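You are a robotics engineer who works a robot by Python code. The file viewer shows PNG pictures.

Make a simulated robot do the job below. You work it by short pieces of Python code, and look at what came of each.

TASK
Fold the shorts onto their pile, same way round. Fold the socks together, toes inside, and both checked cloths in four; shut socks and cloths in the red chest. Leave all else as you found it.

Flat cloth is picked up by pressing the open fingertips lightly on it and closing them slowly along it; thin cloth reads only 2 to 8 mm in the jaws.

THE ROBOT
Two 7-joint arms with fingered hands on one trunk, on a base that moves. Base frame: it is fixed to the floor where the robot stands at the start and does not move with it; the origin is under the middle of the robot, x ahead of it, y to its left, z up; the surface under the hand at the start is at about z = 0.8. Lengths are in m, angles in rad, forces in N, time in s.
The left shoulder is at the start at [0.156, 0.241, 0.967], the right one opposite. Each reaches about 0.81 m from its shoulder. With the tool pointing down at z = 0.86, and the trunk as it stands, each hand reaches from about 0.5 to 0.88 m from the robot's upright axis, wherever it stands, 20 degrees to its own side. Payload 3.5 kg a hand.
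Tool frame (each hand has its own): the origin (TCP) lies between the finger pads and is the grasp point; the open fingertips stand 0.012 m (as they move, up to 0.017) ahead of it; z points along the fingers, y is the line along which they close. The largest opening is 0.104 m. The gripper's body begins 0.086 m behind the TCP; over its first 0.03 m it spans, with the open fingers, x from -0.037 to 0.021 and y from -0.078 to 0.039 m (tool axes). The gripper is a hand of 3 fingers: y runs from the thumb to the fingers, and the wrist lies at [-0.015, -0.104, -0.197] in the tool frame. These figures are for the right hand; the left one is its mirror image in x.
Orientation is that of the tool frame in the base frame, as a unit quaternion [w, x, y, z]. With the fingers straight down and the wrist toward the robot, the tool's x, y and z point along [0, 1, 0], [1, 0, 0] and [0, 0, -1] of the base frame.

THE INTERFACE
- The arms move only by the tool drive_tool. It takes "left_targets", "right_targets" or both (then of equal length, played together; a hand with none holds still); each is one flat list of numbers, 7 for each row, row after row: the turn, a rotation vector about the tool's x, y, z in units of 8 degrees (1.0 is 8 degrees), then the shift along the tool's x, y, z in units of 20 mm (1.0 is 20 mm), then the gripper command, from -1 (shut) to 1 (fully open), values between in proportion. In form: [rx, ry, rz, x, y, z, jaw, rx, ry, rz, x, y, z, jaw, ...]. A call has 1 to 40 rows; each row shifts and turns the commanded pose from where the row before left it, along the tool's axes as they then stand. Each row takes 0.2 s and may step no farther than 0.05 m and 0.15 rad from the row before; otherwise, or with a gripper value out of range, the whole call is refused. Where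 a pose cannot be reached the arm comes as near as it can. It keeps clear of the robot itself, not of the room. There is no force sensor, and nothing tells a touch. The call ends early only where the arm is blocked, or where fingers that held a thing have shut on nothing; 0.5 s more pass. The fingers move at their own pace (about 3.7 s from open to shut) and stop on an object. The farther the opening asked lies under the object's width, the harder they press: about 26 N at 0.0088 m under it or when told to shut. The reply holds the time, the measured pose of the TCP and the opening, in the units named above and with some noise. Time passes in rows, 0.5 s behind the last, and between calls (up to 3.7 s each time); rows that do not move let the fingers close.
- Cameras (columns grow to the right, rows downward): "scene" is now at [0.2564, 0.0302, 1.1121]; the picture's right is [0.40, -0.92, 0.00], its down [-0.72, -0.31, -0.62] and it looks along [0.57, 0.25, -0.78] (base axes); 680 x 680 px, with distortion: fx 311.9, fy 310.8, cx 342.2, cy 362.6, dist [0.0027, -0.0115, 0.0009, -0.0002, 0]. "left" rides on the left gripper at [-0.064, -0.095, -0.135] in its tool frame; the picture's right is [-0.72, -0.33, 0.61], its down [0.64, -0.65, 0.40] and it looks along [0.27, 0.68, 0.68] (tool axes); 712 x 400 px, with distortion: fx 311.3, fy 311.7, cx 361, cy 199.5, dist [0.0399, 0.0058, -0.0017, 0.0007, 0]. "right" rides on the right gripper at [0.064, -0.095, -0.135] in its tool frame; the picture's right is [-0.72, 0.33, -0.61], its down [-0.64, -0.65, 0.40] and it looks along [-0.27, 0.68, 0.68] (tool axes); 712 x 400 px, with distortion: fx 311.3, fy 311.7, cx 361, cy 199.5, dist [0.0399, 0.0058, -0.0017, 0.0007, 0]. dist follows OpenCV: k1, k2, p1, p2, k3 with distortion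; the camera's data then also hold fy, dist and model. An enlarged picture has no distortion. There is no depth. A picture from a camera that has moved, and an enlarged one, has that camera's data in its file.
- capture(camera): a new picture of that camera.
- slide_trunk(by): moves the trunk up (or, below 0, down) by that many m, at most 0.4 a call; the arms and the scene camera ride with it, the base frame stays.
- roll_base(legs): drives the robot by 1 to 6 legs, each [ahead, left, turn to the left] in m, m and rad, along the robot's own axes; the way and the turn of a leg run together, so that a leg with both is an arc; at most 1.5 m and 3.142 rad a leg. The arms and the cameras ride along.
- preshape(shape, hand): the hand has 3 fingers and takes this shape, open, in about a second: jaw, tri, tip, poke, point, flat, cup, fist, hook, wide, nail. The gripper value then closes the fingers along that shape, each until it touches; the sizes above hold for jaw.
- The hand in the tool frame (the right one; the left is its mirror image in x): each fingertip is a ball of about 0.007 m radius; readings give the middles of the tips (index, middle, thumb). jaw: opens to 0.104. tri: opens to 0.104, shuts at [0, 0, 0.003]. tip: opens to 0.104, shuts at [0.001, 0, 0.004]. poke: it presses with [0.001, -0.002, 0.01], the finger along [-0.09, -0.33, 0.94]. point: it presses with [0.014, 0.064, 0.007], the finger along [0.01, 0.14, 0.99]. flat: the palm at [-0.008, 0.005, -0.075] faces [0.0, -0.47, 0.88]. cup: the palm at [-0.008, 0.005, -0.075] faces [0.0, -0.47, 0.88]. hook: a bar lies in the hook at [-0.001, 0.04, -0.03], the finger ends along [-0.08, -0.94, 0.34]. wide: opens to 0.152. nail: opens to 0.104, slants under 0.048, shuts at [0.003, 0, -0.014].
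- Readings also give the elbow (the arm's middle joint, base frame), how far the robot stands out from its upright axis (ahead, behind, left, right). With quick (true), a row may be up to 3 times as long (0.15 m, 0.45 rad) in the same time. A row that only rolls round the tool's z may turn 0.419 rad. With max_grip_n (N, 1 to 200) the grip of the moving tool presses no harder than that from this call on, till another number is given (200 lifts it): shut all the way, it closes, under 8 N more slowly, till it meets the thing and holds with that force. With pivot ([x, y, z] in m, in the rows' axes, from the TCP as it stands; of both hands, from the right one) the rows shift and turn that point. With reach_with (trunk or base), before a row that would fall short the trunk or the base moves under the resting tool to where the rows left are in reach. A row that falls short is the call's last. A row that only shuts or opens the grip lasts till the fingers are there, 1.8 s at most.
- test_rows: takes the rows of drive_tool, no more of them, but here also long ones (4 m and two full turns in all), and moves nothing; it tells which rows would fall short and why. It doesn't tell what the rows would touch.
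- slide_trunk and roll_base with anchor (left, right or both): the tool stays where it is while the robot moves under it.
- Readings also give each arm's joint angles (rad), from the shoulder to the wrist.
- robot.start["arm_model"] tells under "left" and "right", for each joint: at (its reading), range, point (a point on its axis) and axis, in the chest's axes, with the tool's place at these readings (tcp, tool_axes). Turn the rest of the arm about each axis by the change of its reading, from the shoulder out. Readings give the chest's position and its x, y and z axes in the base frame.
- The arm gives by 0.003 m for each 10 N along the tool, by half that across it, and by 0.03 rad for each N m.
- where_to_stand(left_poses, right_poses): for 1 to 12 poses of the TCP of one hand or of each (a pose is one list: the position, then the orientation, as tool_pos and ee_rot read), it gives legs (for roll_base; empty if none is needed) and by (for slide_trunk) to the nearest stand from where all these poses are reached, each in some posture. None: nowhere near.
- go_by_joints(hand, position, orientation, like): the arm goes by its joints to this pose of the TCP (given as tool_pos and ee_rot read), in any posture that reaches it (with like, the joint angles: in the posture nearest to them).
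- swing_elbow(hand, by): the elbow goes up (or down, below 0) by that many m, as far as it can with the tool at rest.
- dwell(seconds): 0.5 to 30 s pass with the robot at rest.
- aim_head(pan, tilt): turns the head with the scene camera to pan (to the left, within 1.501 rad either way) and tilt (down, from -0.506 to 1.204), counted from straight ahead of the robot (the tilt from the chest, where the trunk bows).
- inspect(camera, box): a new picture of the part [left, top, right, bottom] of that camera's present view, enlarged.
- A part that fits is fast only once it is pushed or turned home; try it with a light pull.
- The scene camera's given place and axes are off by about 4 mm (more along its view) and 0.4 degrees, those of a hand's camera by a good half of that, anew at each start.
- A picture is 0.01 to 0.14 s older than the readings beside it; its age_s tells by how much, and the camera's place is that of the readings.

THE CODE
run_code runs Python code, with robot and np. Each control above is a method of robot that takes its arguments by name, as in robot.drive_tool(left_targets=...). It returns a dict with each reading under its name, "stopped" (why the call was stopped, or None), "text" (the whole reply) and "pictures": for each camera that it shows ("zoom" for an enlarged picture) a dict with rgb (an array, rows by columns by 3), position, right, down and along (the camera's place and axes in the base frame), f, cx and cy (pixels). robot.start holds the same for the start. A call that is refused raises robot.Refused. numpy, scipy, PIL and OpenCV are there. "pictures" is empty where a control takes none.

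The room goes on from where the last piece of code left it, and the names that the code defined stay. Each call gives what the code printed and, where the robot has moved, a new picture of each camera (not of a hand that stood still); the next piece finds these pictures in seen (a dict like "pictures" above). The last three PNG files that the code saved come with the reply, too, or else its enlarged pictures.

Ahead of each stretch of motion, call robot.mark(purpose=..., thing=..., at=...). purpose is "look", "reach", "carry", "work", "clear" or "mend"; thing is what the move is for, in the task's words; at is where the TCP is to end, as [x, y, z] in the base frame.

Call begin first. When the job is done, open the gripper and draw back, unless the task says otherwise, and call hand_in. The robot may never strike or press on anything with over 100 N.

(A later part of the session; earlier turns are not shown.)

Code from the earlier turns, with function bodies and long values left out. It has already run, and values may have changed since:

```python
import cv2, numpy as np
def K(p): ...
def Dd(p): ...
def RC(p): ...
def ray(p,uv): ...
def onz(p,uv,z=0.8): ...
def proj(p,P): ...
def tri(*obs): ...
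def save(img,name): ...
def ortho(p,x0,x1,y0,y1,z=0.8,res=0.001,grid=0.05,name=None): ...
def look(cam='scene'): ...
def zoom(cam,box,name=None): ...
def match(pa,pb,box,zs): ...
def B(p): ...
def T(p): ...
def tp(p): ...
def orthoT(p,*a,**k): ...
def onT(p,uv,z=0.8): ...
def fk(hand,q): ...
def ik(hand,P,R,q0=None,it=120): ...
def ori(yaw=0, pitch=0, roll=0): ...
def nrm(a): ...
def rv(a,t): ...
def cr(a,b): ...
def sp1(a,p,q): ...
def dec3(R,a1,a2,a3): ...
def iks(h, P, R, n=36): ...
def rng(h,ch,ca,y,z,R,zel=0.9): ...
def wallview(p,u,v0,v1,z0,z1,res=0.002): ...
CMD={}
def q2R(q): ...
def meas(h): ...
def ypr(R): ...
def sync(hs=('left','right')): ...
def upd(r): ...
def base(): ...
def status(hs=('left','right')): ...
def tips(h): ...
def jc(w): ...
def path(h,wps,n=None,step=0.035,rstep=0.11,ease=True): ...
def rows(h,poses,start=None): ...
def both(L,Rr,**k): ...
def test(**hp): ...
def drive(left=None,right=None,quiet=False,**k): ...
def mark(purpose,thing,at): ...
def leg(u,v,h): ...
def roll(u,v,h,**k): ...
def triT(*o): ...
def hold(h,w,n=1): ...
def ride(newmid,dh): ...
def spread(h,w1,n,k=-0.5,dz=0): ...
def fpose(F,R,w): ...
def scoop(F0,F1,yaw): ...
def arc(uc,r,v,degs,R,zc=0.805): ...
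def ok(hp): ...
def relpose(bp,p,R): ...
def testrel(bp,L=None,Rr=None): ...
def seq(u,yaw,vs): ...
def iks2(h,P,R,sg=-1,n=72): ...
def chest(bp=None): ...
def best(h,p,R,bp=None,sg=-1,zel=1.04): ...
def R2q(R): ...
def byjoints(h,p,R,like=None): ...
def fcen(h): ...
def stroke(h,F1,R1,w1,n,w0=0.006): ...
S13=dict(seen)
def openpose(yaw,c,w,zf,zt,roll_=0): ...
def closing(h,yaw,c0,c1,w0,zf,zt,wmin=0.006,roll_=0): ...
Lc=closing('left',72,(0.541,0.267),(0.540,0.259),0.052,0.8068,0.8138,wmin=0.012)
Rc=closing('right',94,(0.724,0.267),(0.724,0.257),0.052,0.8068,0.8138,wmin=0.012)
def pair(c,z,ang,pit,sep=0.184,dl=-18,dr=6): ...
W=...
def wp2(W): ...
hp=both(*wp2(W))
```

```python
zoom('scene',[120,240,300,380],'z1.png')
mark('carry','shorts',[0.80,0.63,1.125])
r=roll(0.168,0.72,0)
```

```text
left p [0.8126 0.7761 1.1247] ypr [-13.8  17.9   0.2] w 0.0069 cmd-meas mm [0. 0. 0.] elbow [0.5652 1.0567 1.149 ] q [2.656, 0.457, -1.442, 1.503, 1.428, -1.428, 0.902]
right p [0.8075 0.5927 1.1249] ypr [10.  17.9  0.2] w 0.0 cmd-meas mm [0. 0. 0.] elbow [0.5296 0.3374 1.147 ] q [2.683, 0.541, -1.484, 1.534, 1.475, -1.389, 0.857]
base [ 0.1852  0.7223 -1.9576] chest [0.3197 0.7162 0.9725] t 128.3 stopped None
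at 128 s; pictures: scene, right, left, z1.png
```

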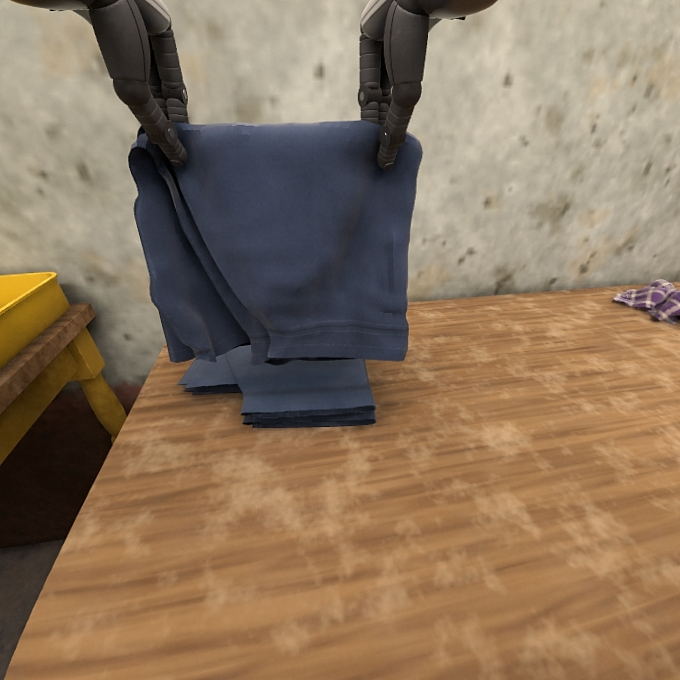

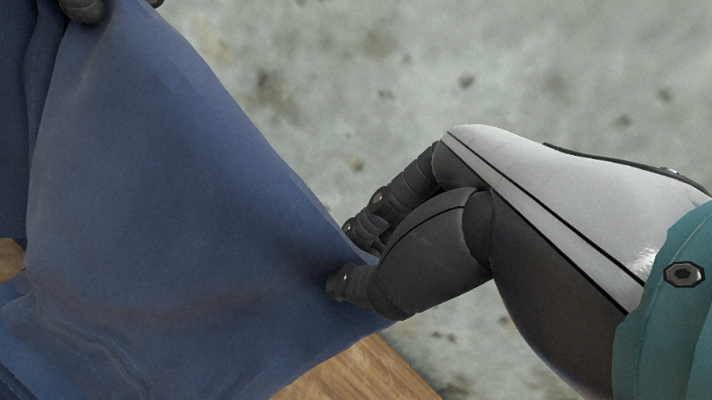

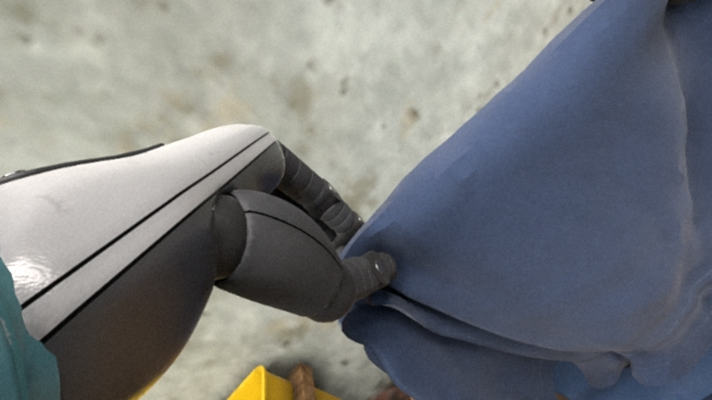

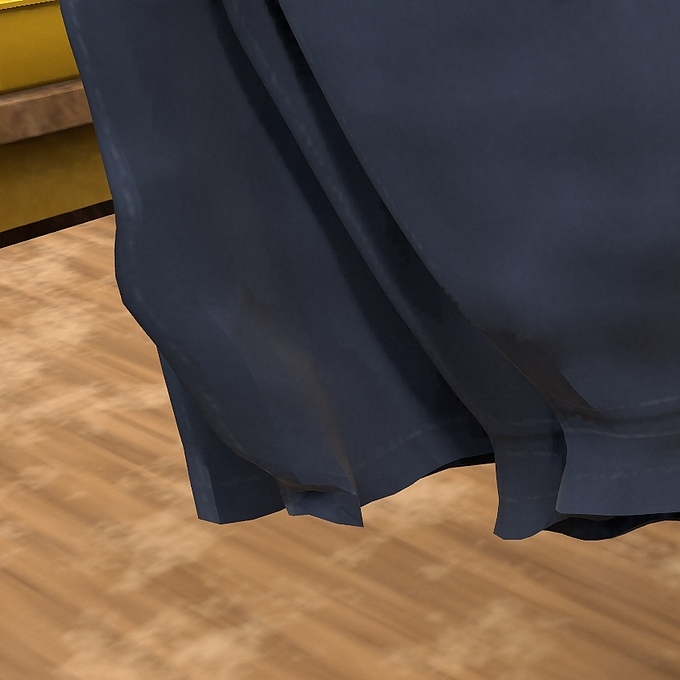

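```python
S14={c:look(c) for c in('scene','left','right')}
Zs=zoom('scene',[150,250,430,450],'z1.png')
print(onT(S14['scene'],[(375,423),(254,427),(186,391)],0.803),onT(S14['scene'],[(374,407),(242,413),(178,384)],0.828))
def onu(p,uv,u):
    d=T(ray(p,uv));o=T(p['position']);return o+d*((u-o[0])/d[:,0])[:,None]
for u in (0.79,0.81,0.83): print(onu(S14['scene'],[(404,361),(422,148),(270,362),(252,364),(172,362)],u))
zoom('right',[0,180,240,400],'z2.png');zoom('left',[480,200,712,400],'z3.png');
```

```text
[[0.7551 0.5915 0.803 ]
 [0.7806 0.7613 0.803 ]
 [0.8816 0.8718 0.803 ]] [[0.7622 0.5926 0.828 ]
 [0.7856 0.7735 0.828 ]
 [0.8693 0.8741 0.828 ]]
[[0.79   0.5445 0.8815]
 [0.79   0.5564 1.1283]
 [0.79   0.7257 0.9045]
 [0.79   0.7479 0.9044]
 [0.79   0.8374 0.9198]]
[[0.81   0.5353 0.8664]
 [0.81   0.5479 1.1281]
 [0.81   0.7273 0.8908]
 [0.81   0.7509 0.8907]
 [0.81   0.8458 0.907 ]]
[[0.83   0.5261 0.8513]
 [0.83   0.5394 1.1278]
 [0.83   0.729  0.8771]
 [0.83   0.7539 0.877 ]
 [0.83   0.8541 0.8942]]
at 130 s; pictures: z1.png, z2.png, z3.png
```

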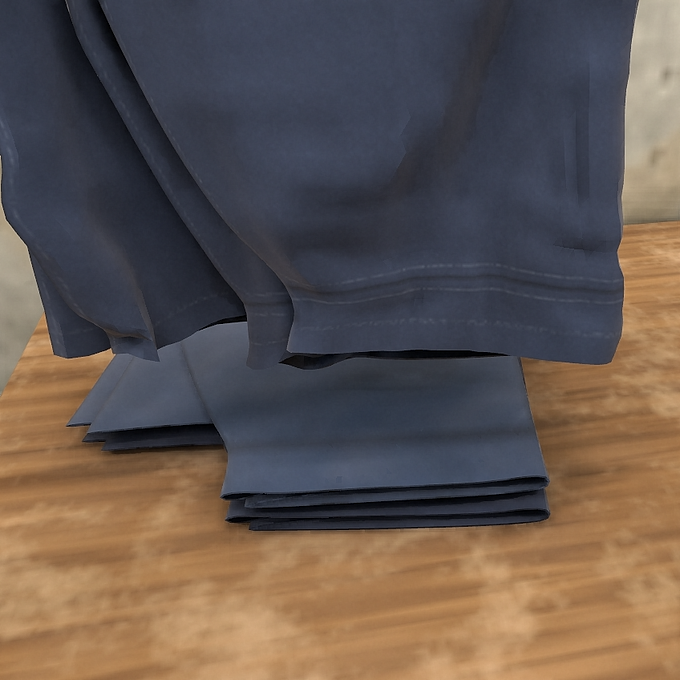

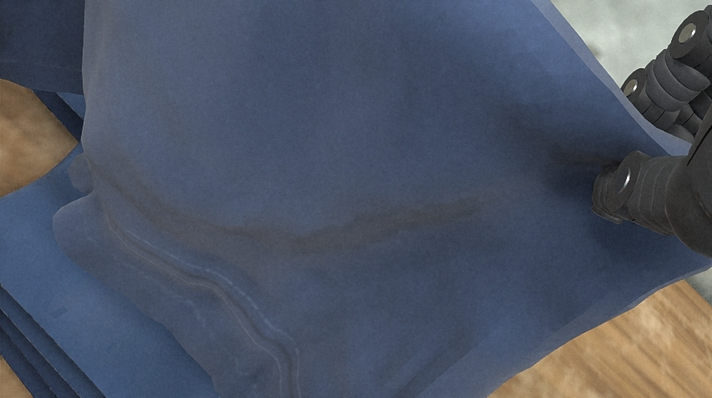

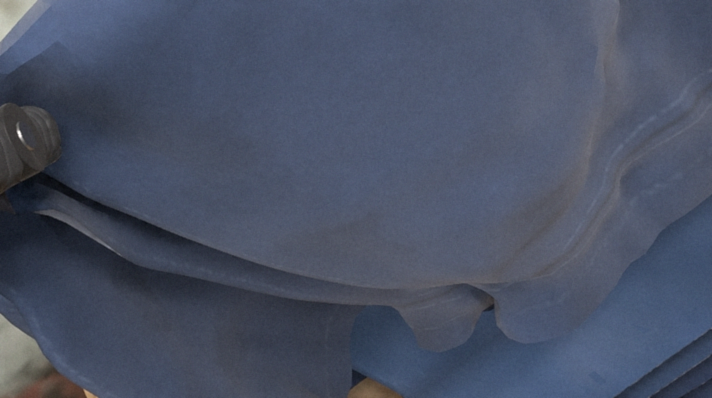

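```python
O=np.array([0.759,0.591]);pa=np.radians(-6);ea=np.array([np.cos(pa),np.sin(pa)]);eb=np.array([-np.sin(pa),np.cos(pa)])
def pp(a,h,pit,t): return pair(O+a*ea+0.136*eb,0.832+h,-6,pit,dl=-12,dr=12)+(t,)
W=[pp(-0.012,0.262,18,4),pp(0.0,0.237,18,2),pp(0.055,0.198,16,3),pp(0.14,0.125,14,4)]
W2=[pp(0.235,0.035,12,5)]
print(ok(both(*wp2(W+W2))))
hp=both(*wp2(W));mark('carry','shorts',W2[-1][1][0])
if ok(hp): r=drive(**hp)
zoom('scene',[150,230,430,460],'z1.png');
```

```text
True
left p [0.922  0.8028 0.9572] ypr [-18.1  14.2  -0.1] w 0.0069 cmd-meas mm [ 0.1  0.3 -0.2] elbow [0.6098 1.0735 1.0579] q [2.309, 0.522, -1.571, 1.436, 1.274, -1.077, 0.75]
right p [0.9021 0.6205 0.9576] ypr [ 5.9 14.1  0.1] w 0.0 cmd-meas mm [ 0.8 -0.3 -0.6] elbow [0.5916 0.3677 1.073 ] q [2.356, 0.426, -1.618, 1.478, 1.182, -1.192, 1.023]
base [ 0.1854  0.7226 -1.9576] chest [0.3198 0.7167 0.9725] t 134.7 stopped None
at 135 s; pictures: scene, right, left, z1.png
```

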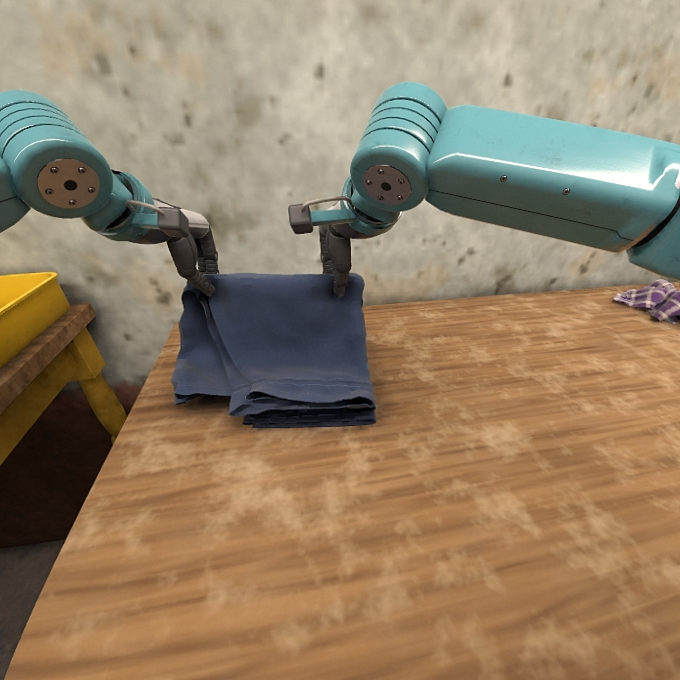

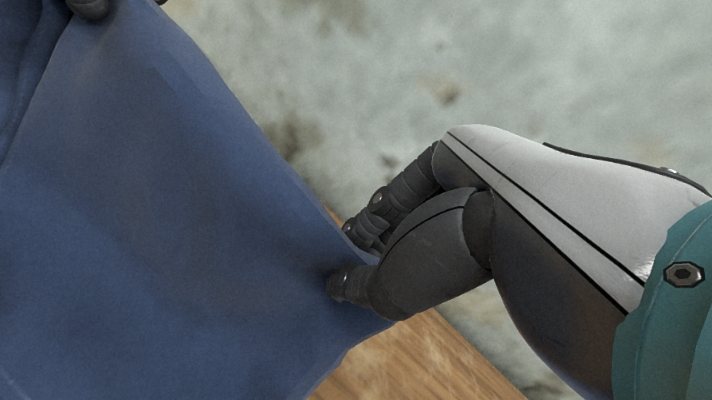

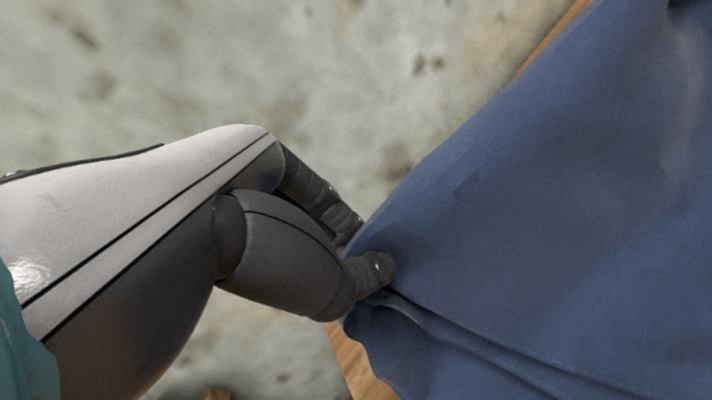

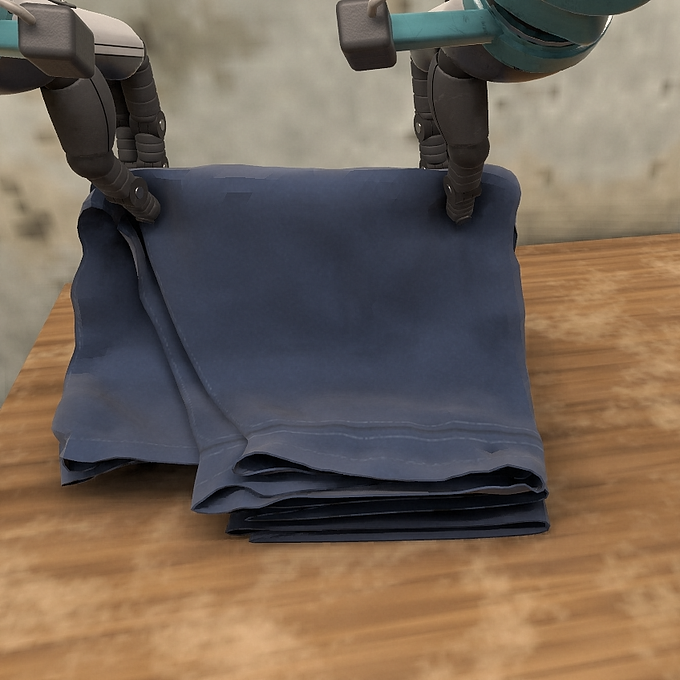

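```python
W2=[pp(0.195,0.07,12,3),pp(0.237,0.022,8,3)]
hp=both(*wp2(W2))
if ok(hp): r=drive(**hp)
mark('clear','shorts',[0.93,0.58,0.99])
def setw(W,w): return [(a[:2]+(w,),b[:2]+(w,),t) for a,b,t in W]
W3=setw([pp(0.248,0.026,8,7),pp(0.247,0.07,12,3)],0.045)+setw([pp(0.15,0.17,10,5)],0.05)
hp=both(*wp2(W3),ease=False)
if ok(hp): r=drive(**hp)
Zs=zoom('scene',[150,260,430,460],'z1.png');
```

```text
left p [1.0177 0.7933 0.8543] ypr [-18.3   7.9   0.2] w 0.0069 cmd-meas mm [ 0.8 -0.3 -0.3] elbow [0.6474 0.9658 1.    ] q [2.075, 0.159, -1.525, 0.663, 1.391, -0.935, 0.276]
right p [0.9977 0.6107 0.8554] ypr [6.  7.9 0. ] w 0.0 cmd-meas mm [ 1.6 -0.7 -1.4] elbow [0.6279 0.4436 1.008 ] q [2.108, 0.168, -1.602, 0.822, 1.25, -0.993, 0.63]
base [ 0.1853  0.7226 -1.9576] chest [0.3194 0.7168 0.9726] t 136.8 stopped None
left p [0.9324 0.8025 1.002 ] ypr [-18.   10.    0.1] w 0.049 cmd-meas mm [-0.4 -0.4  0. ] elbow [0.6151 1.0375 1.079 ] q [2.356, 0.396, -1.508, 1.162, 1.414, -1.196, 0.55]
right p [0.9122 0.6188 1.002 ] ypr [ 5.9 10.2 -0. ] w 0.0485 cmd-meas mm [0.6 0.2 0. ] elbow [0.5938 0.3959 1.091 ] q [2.396, 0.33, -1.555, 1.227, 1.323, -1.269, 0.819]
base [ 0.1854  0.7226 -1.9576] chest [0.319  0.7166 0.974 ] t 141.1 stopped None
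at 141 s; pictures: scene, right, left, z1.png
```

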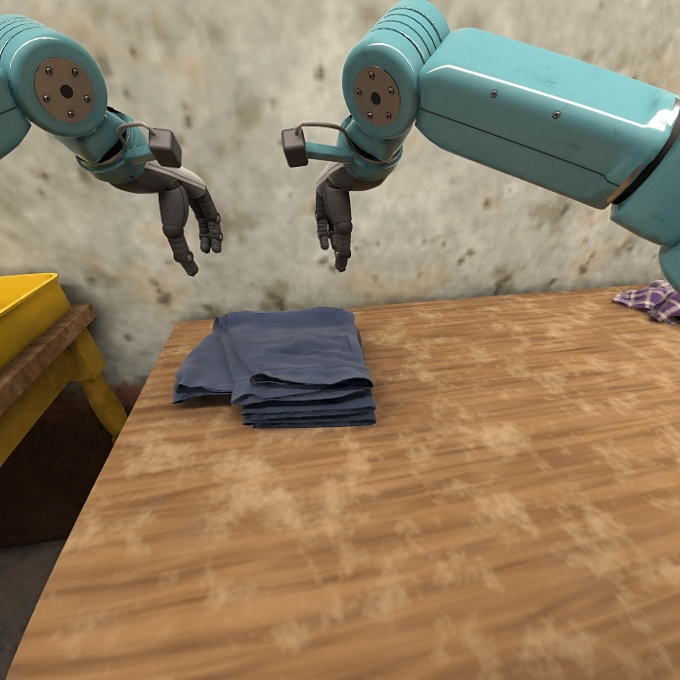

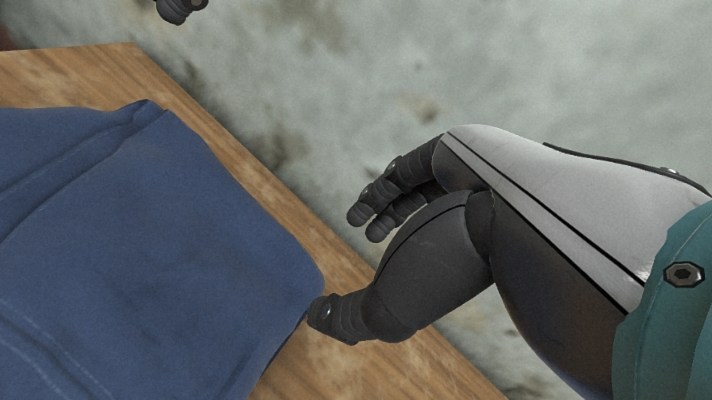

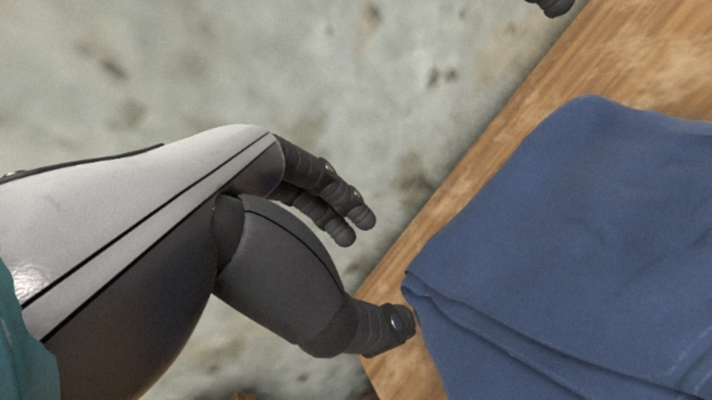

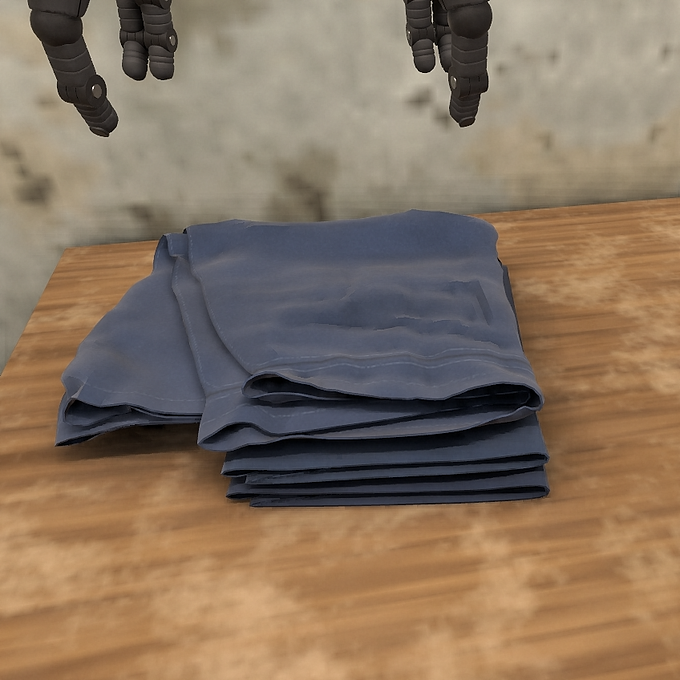

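```python
mark('reach','socks',[0.69,-0.25,1.0])
r=roll(-0.03,-0.17,0)
r=robot.aim_head(pan=0.0,tilt=0.75);upd(r)
S15={c:look(c) for c in('scene','left','right')}
Zs=zoom('scene',[160,170,560,570],'z1.png')
a=orthoT(Zs,0.40,0.9,-0.5,0.1,z=0.806,res=0.0006,name='o1.png')
```

```text
left p [ 0.72  -0.052  1.002] ypr [-15.1  10.    0.1] w 0.049 cmd-meas mm [0. 0. 0.] elbow [0.3915 0.1672 1.079 ] q [2.356, 0.396, -1.508, 1.162, 1.414, -1.196, 0.55]
right p [ 0.7094 -0.2362  1.0013] ypr [ 8.8 10.2 -0. ] w 0.0485 cmd-meas mm [0. 0. 0.] elbow [ 0.4019 -0.4742  1.091 ] q [2.395, 0.328, -1.555, 1.225, 1.321, -1.267, 0.819]
base [-0.0249 -0.174   0.9072] chest [ 0.1116 -0.1681  0.9741] t 146.1 stopped None
at 147 s; pictures: scene, right, left, z1.png, o1.png
```

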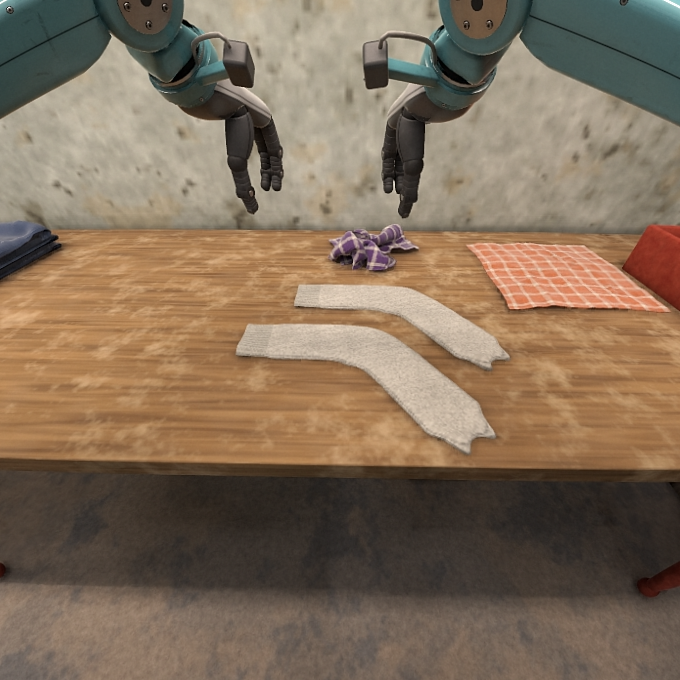

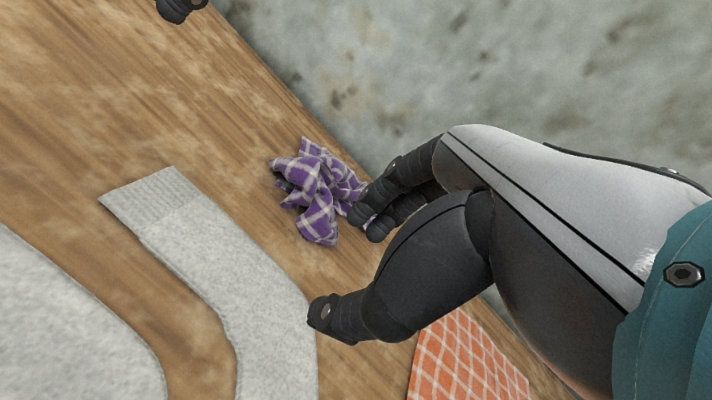

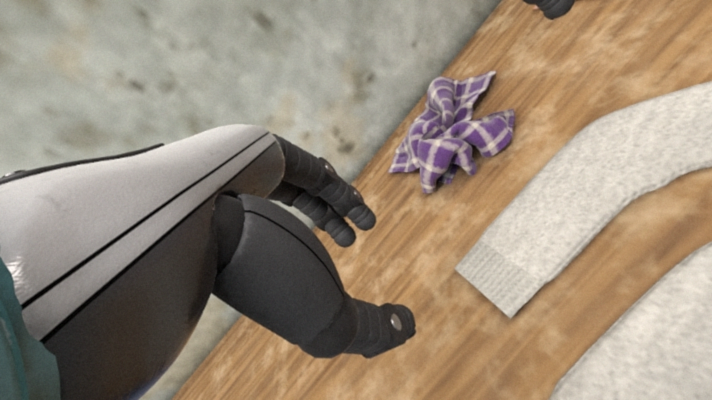

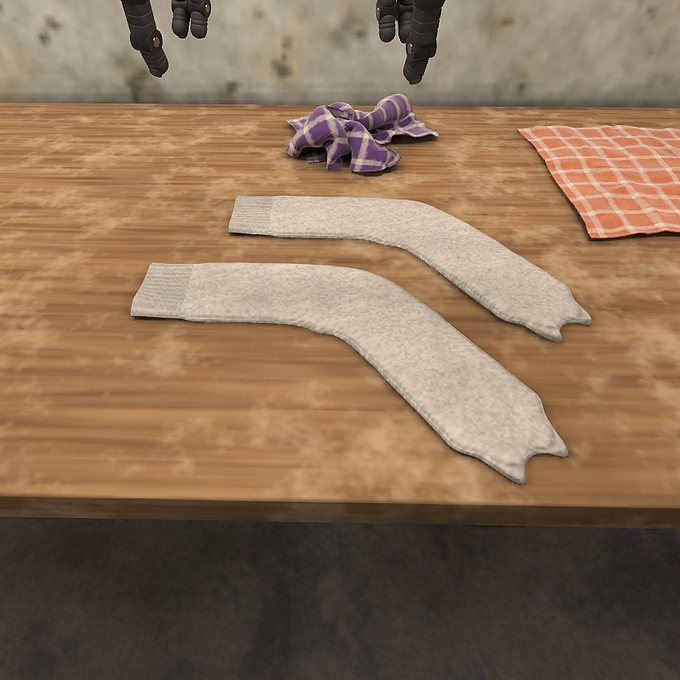

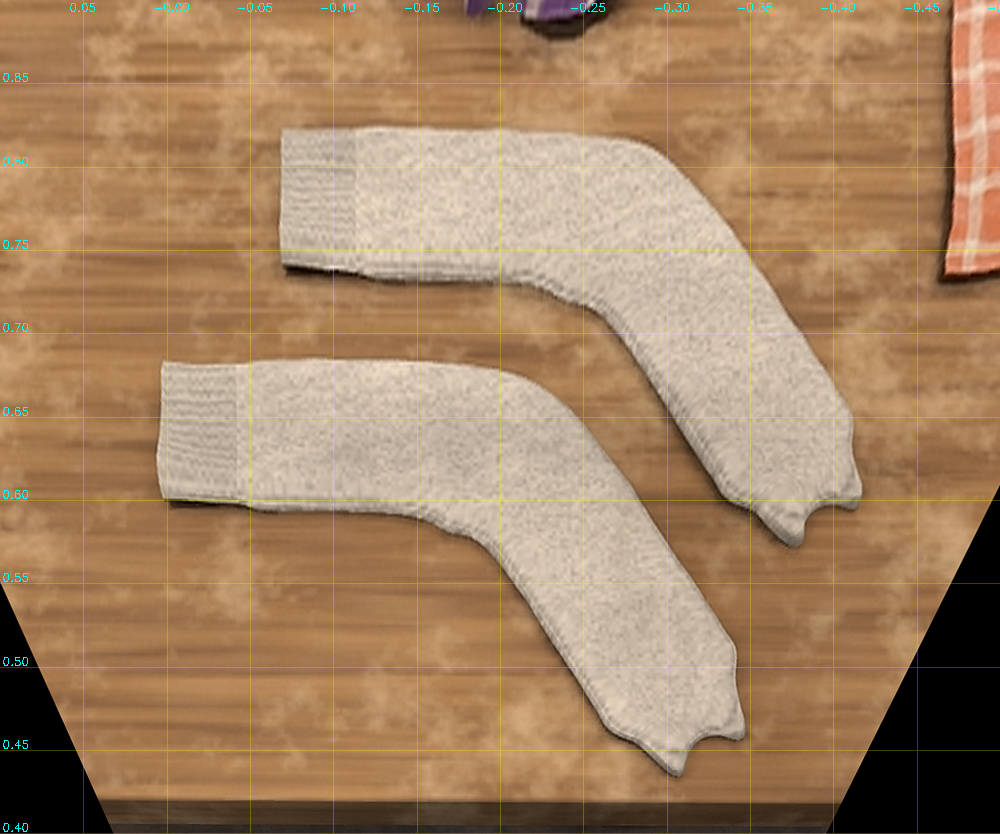

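```python
P1=zoom('left',[370,55,530,205],'z1.png');P2=zoom('right',[250,120,410,260],'z2.png')
def dirv(y): return np.array([np.cos(np.radians(y)),np.sin(np.radians(y))])
cl=np.array([0.780,-0.083]);crr=np.array([0.609,-0.3787])
pl,Rl,_=openpose(-70,cl,0.035,0.8095,0.8068);pr,Rr_,_=openpose(33,crr,0.035,0.8095,0.8068)
L=[(pl+[-0.005,0.005,0.07],Rl,0.035,8),(pl+[0,0,0.025],None,None,2),(pl,None,None,4)]
Rr=[(pr+[0.01,0.01,0.07],Rr_,0.035,8),(pr+[0,0,0.025],None,None,2),(pr,None,None,4)]
hp=both(L,Rr);mark('reach','socks',pr)
if ok(hp): r=drive(**hp)
print(tips('left'),tips('right'))
```

```text
left hand would fall short: row 8, 9, 10 (row 8: the arm is stretched; short by 0.017 m and 0.105 rad; no clear posture reaches the last pose from here; it does with the base 0.1 m ahead and 0.0 to the left; it does with the tool turned by [0.279, -0.436, 0.035] rad about the base axes; with reach_with the robot looks for a place from which the rows are in reach)
left fingertips at the last pose, as now bent (base frame): [[0.791, 0.057, 0.81], [0.806, 0.066, 0.81], [0.762, 0.115, 0.806]]
right fingertips at the last pose, as now bent (base frame): [[0.695, -0.21, 0.811], [0.707, -0.222, 0.811], [0.654, -0.261, 0.806]]
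[[ 0.7499 -0.0668  1.004 ]
 [ 0.7538 -0.0496  1.0033]
 [ 0.6895 -0.0433  0.993 ]] [[ 0.7402 -0.2262  1.0029]
 [ 0.7431 -0.2424  1.0037]
 [ 0.6774 -0.2416  0.9921]]
at 147 s; pictures: scene, z1.png, z2.png
```

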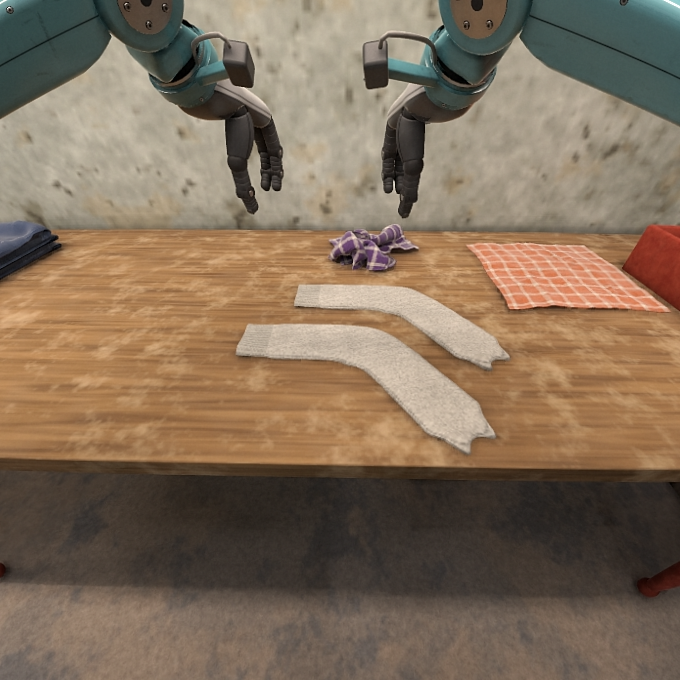

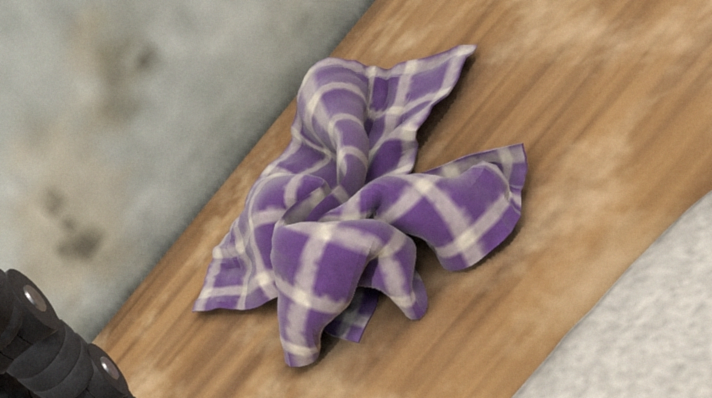

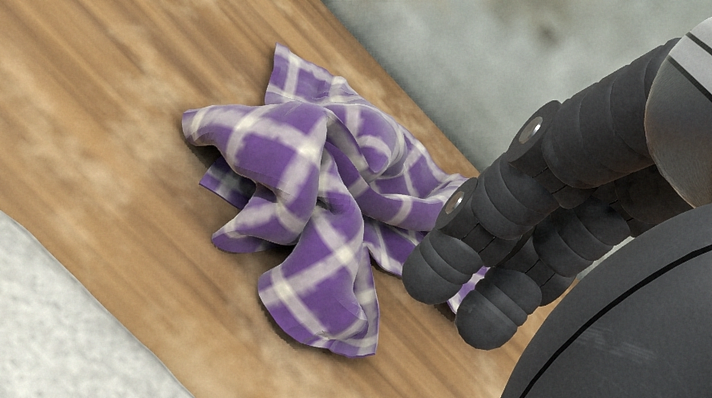

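```python
cl=np.array([0.766,-0.078]);crr=np.array([0.609,-0.3787])
pl,Rl,_=openpose(-45,cl,0.035,0.8095,0.8068);pr,Rr_,_=openpose(33,crr,0.035,0.8095,0.8068)
L=[(pl+[-0.008,0.005,0.07],Rl,0.035,8),(pl+[0,0,0.025],None,None,2),(pl,None,None,4)]
Rr=[(pr+[0.01,0.01,0.07],Rr_,0.035,8),(pr+[0,0,0.025],None,None,2),(pr,None,None,4)]
hp=both(L,Rr);mark('reach','socks',pr)
if ok(hp): r=drive(**hp)
print(tips('left'),tips('right'))
```

```text
left p [ 0.7656 -0.0784  0.8139] ypr [-44.8   4.4  -0.3] w 0.0359 cmd-meas mm [ 0.4  0.4 -2.1] elbow [0.428  0.1008 0.971 ] q [1.95, 0.169, -1.318, 0.607, 1.648, -1.038, -0.435]
right p [ 0.6093 -0.3791  0.8139] ypr [33.   4.5  0.1] w 0.035 cmd-meas mm [-0.3  0.4 -2.1] elbow [ 0.3159 -0.6498  0.9831] q [2.053, 1.033, -1.571, 1.88, 1.407, -0.939, 0.358]
base [-0.0249 -0.1743  0.9072] chest [ 0.1107 -0.1683  0.9747] t 150.9 stopped None
[[ 0.7789 -0.1001  0.8115]
 [ 0.7909 -0.0876  0.8115]
 [ 0.7464 -0.0601  0.8088]] [[ 0.6264 -0.3599  0.8121]
 [ 0.6359 -0.3745  0.8118]
 [ 0.5883 -0.3917  0.809 ]]
at 151 s; pictures: scene, right, left
```

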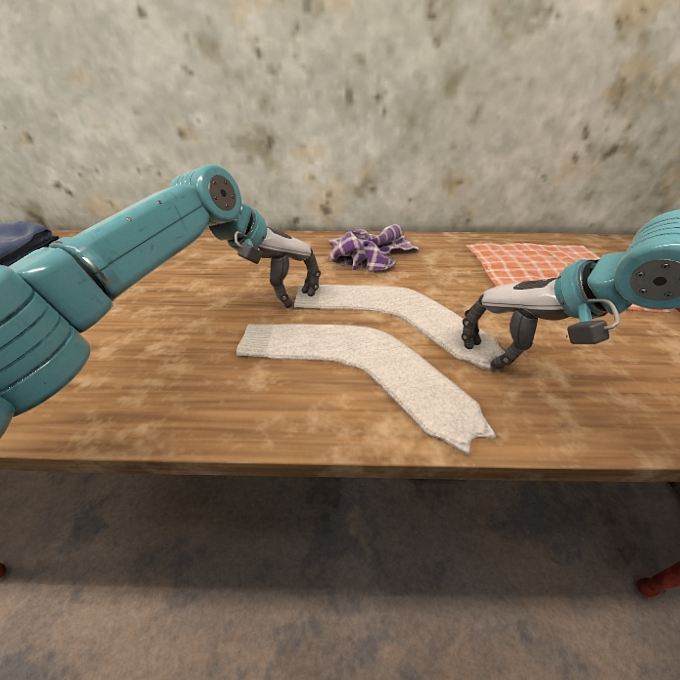

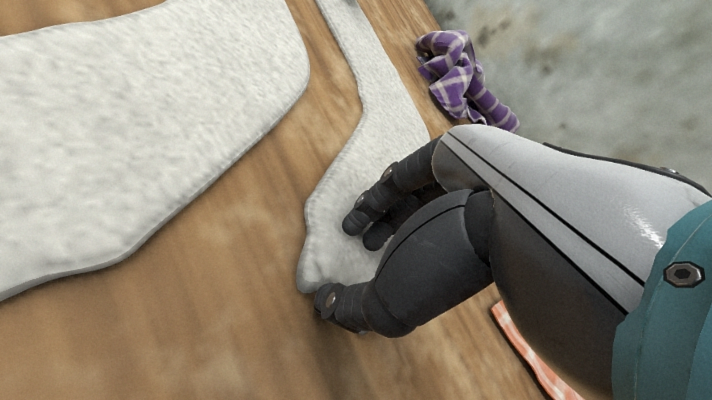

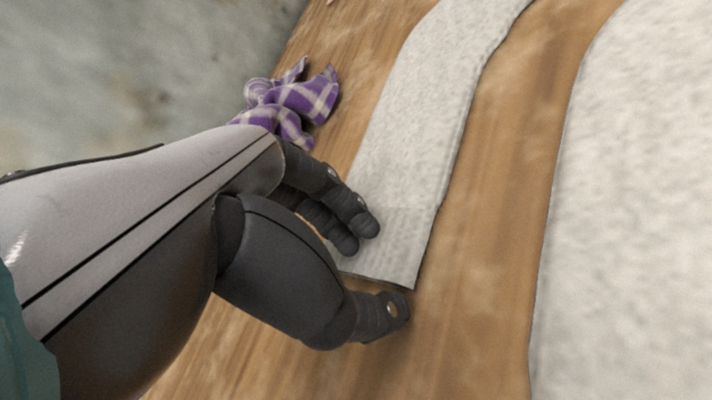

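```python
cl1=cl+0.012*dirv(-45);cr1=crr+0.012*dirv(33)
Lc=closing('left',-45,cl,cl1,0.035,0.8098,0.8068,wmin=0.005);Rc=closing('right',33,crr,cr1,0.035,0.8098,0.8068,wmin=0.005)
mark('work','socks',Rc[-1][0])
hp=dict(left=Lc,right=Rc)
if ok(hp):
    r=drive(**hp)
    mark('carry','socks',[cr1[0]-0.02,cr1[1]+0.01,0.87])
    d=np.array([-0.139,0.072])
    L=[(np.r_[cl1,0.835],ori(-45,12),None,2),(np.r_[cl1+0.15*d,0.868],None,None,3)]
    Rr=[(np.r_[cr1,0.835],ori(33,12),None,2),(np.r_[cr1+0.15*d,0.868],None,None,3)]
    r=drive(**both(L,Rr))
    zoom('scene',[220,200,560,480],'z1.png');
```

```text
left p [ 0.7745 -0.0876  0.8143] ypr [-45.   12.1  -0.1] w 0.0 cmd-meas mm [-0.   1.1 -2.4] elbow [0.4241 0.1252 0.959 ] q [1.916, 0.253, -1.349, 0.754, 1.7, -0.874, -0.415]
right p [ 0.6187 -0.3724  0.8123] ypr [33.2 12.2 -0.1] w 0.0025 cmd-meas mm [ 0.4  0.3 -0.4] elbow [ 0.3059 -0.6578  0.973 ] q [1.995, 1.077, -1.559, 1.932, 1.286, -0.792, 0.417]
base [-0.0249 -0.1743  0.9072] chest [ 0.111  -0.1684  0.9744] t 153.2 stopped None
STOPPED/SHORT stopped in row 4 (left hand): the held thing left the tool; the commanded pose is now the measured one
left p [ 0.7741 -0.0869  0.8363] ypr [-45.  12.  -0.] w 0.0 cmd-meas mm [-20.5  11.2  31.7] elbow [0.4249 0.124  0.971 ] q [1.953, 0.246, -1.335, 0.742, 1.698, -0.916, -0.405]
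right p [ 0.6194 -0.3726  0.8361] ypr [33.2 12.1 -0.2] w 0.0007 cmd-meas mm [-21.2  11.2  31.9] elbow [ 0.3071 -0.657   0.98  ] q [2.035, 1.072, -1.527, 1.922, 1.344, -0.846, 0.393]
base [-0.0249 -0.1743  0.9072] chest [ 0.1113 -0.1683  0.9743] t 154.3 stopped stopped in row 4 (left hand): the held thing left the tool; the commanded pose is now the measured one
Traceback (most recent call last):
  File "code70", line 12, in <module>
    r=drive(**both(L,Rr))
  File "code10", line 72, in drive
    print('STOPPED/SHORT',r['stopped']);status(tuple(hp));sync(tuple(hp));raise RuntimeError('short')
                                                                          ^^^^^^^^^^^^^^^^^^^^^^^^^^^
RuntimeError: short
at 154 s; pictures: scene, right, left
```

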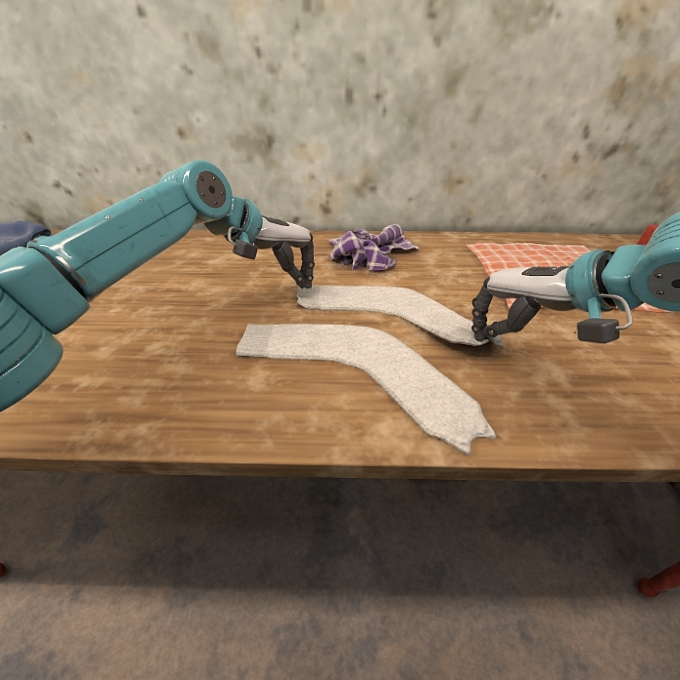

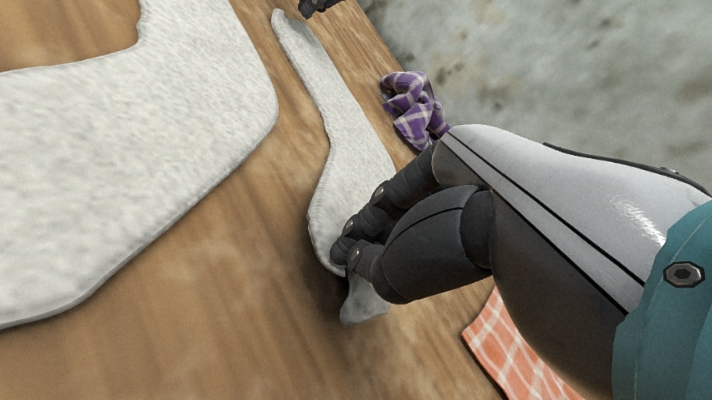

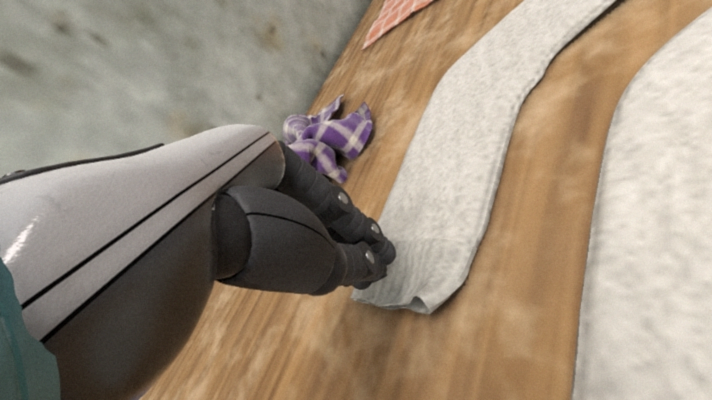

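```python
S16={c:look(c) for c in('scene','left','right')}
Zl=zoom('left',[300,180,540,360],'z1.png');Zs=zoom('scene',[250,230,370,350],'z2.png')
ims=[orthoT(p,0.70,0.86,-0.2,-0.02,z=0.808,res=0.0004,grid=0.02) for p in (Zs,S16['left'])]
save(np.hstack(ims),'o1.png');status();print(CMD['left'][2],CMD['right'][2])
```

```text
left p [ 0.7741 -0.0869  0.8363] ypr [-45.  12.  -0.] w 0.0 cmd-meas mm [0. 0. 0.] elbow [0.4249 0.124  0.971 ] q [1.953, 0.246, -1.335, 0.742, 1.698, -0.916, -0.405]
right p [ 0.6194 -0.3726  0.8361] ypr [33.2 12.1 -0.2] w 0.0007 cmd-meas mm [0. 0. 0.] elbow [ 0.3071 -0.657   0.98  ] q [2.035, 1.072, -1.527, 1.922, 1.344, -0.846, 0.393]
base [-0.0249 -0.1743  0.9072] chest [ 0.1113 -0.1683  0.9743] t 154.3 stopped stopped in row 4 (left hand): the held thing left the tool; the commanded pose is now the measured one
0 0
at 155 s; pictures: z1.png, z2.png, o1.png
```

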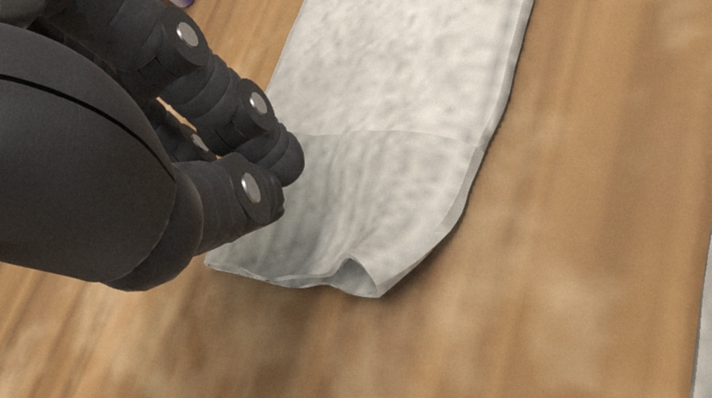

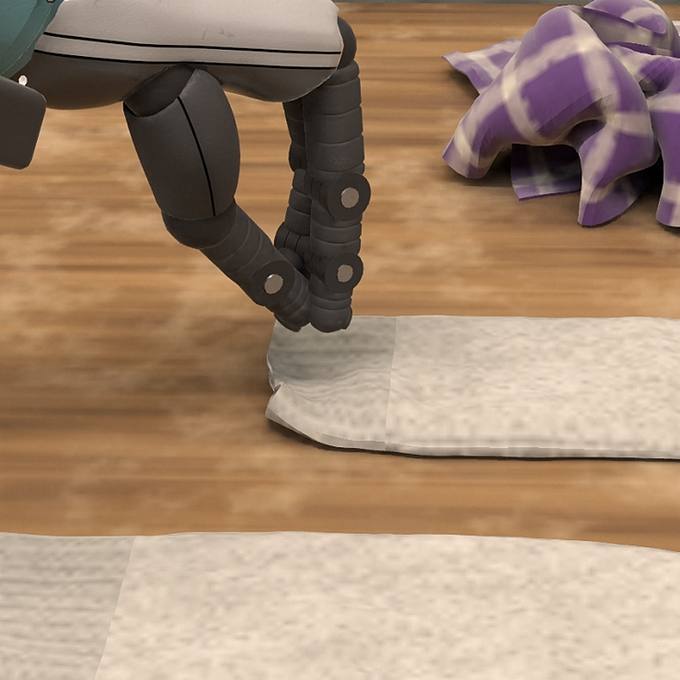

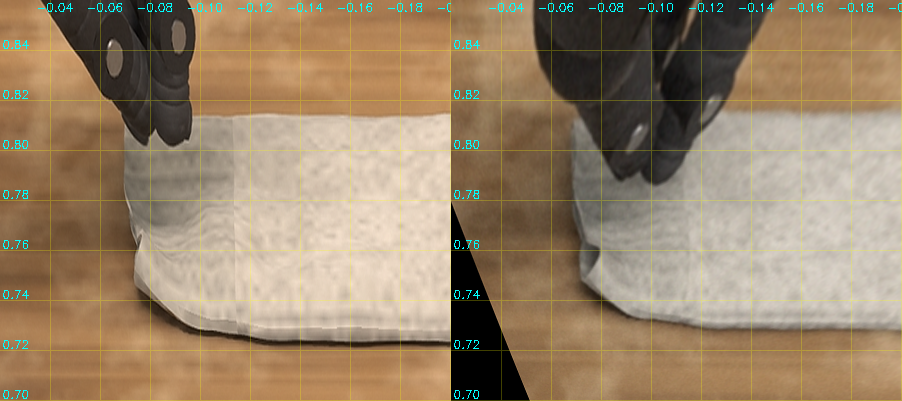

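```python
cl=np.array([0.753,-0.093]);cl1=cl+0.008*dirv(-45)
pl,Rl,_=openpose(-45,cl,0.055,0.809,0.8068)
L=[(pl+[0.003,0,0.028],Rl,0.055,9),(pl,None,None,4)]
Lp=path('left',L,ease=False);mark('mend','socks',pl)
Lc=closing('left',-45,cl,cl1,0.055,0.809,0.8068,wmin=0.005)
if ok(dict(left=Lp+Lc)):
    r=drive(left=Lp+Lc)
    print(tips('left'))
    Zl=zoom('left',[300,180,540,360],'z1.png');Zs=zoom('scene',[250,230,370,350],'z2.png')
```

```text
left p [ 0.7587 -0.0985  0.8119] ypr [-45.1   9.7   0. ] w 0.0057 cmd-meas mm [ 0.  -0.1 -0.4] elbow [0.4235 0.1315 0.959 ] q [1.916, 0.272, -1.358, 0.862, 1.618, -0.902, -0.288]
base [-0.0249 -0.1743  0.9072] chest [ 0.1114 -0.1683  0.9743] t 160.7 stopped None
[[ 0.7576 -0.1114  0.8103]
 [ 0.7713 -0.0959  0.8118]
 [ 0.7546 -0.0992  0.8111]]
at 161 s; pictures: scene, left, z1.png, z2.png
```

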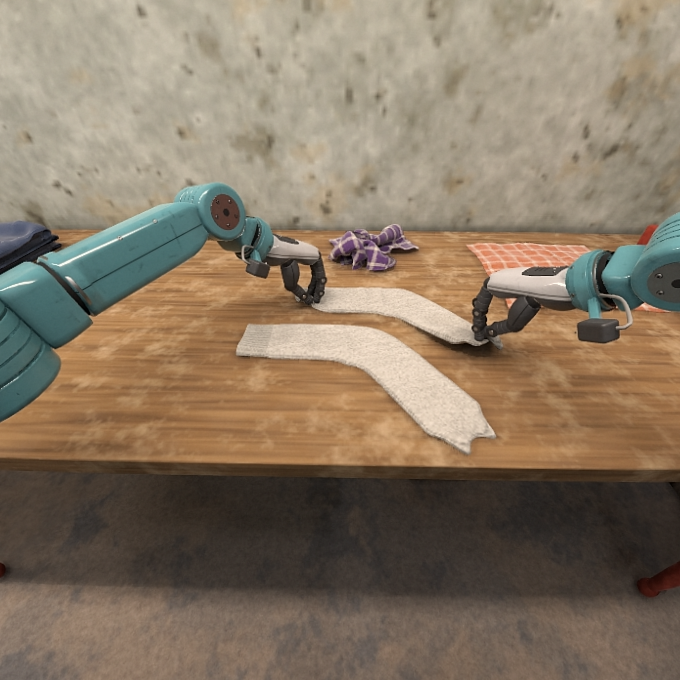

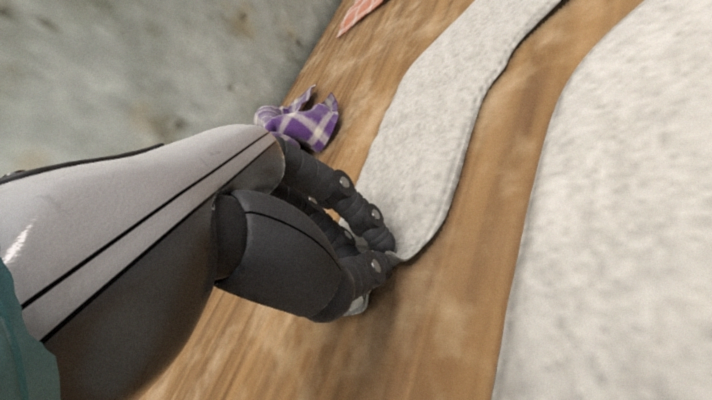

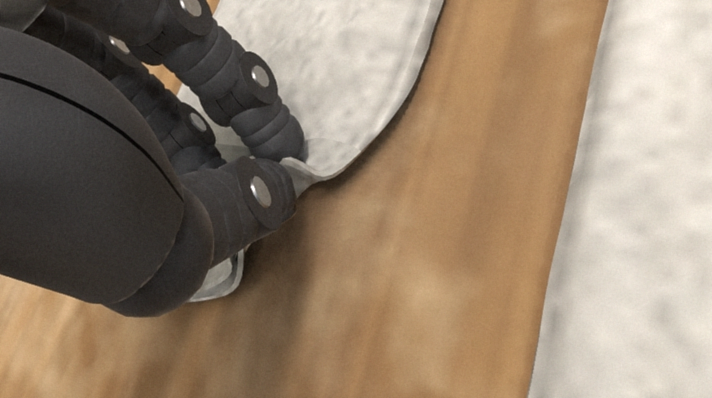

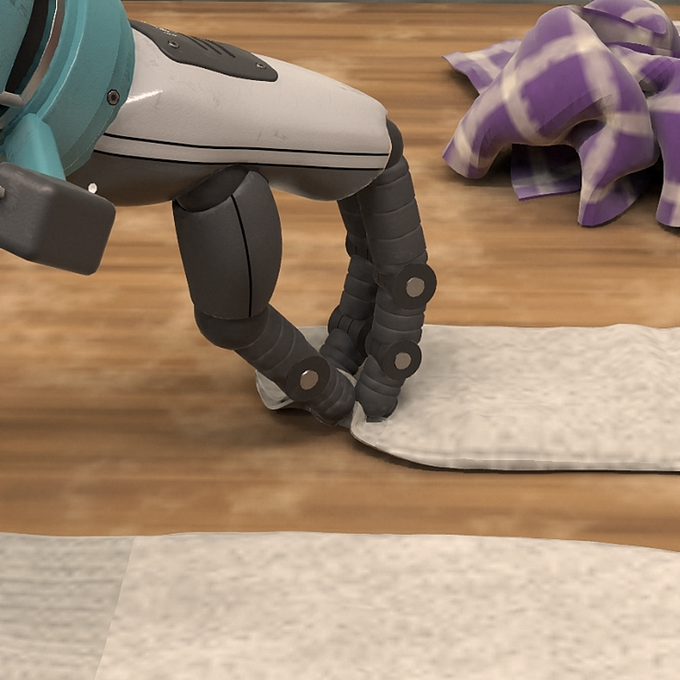

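```python
mark('carry','socks',[0.487,-0.298,0.835])
L=[((0.757,-0.098,0.84),ori(-45,10),None,2),((0.735,-0.085,0.875),None,None,2),((0.672,-0.048,0.875),None,None,4),((0.645,-0.033,0.85),None,None,3)]
Rr=[((0.617,-0.371,0.85),ori(33,10),None,2),((0.592,-0.357,0.878),None,None,2),((0.522,-0.318,0.878),ori(33,6),None,4),((0.493,-0.302,0.85),ori(33,5),None,3)]
hp=both(L,Rr)
if ok(hp): r=drive(**hp)
Zs=zoom('scene',[200,230,540,500],'z1.png')
a=orthoT(Zs,0.40,0.8,-0.42,0.06,z=0.81,res=0.0006,name='o1.png')
```

```text
left p [ 0.6447 -0.0333  0.8498] ypr [-45.    9.8  -0. ] w 0.0 cmd-meas mm [0.3 0.3 0.2] elbow [0.3598 0.2644 0.976 ] q [1.979, 0.764, -1.405, 1.644, 1.524, -0.935, 0.101]
right p [ 0.4931 -0.3018  0.8502] ypr [32.8  5.2  0.3] w 0.0007 cmd-meas mm [-0.1 -0.2 -0.2] elbow [ 0.3165 -0.6468  1.005 ] q [2.159, 1.014, -1.504, 2.354, 1.262, -1.155, 0.89]
base [-0.0249 -0.1743  0.9072] chest [ 0.1111 -0.1683  0.9749] t 164.0 stopped None
at 164 s; pictures: scene, right, left, z1.png, o1.png
```

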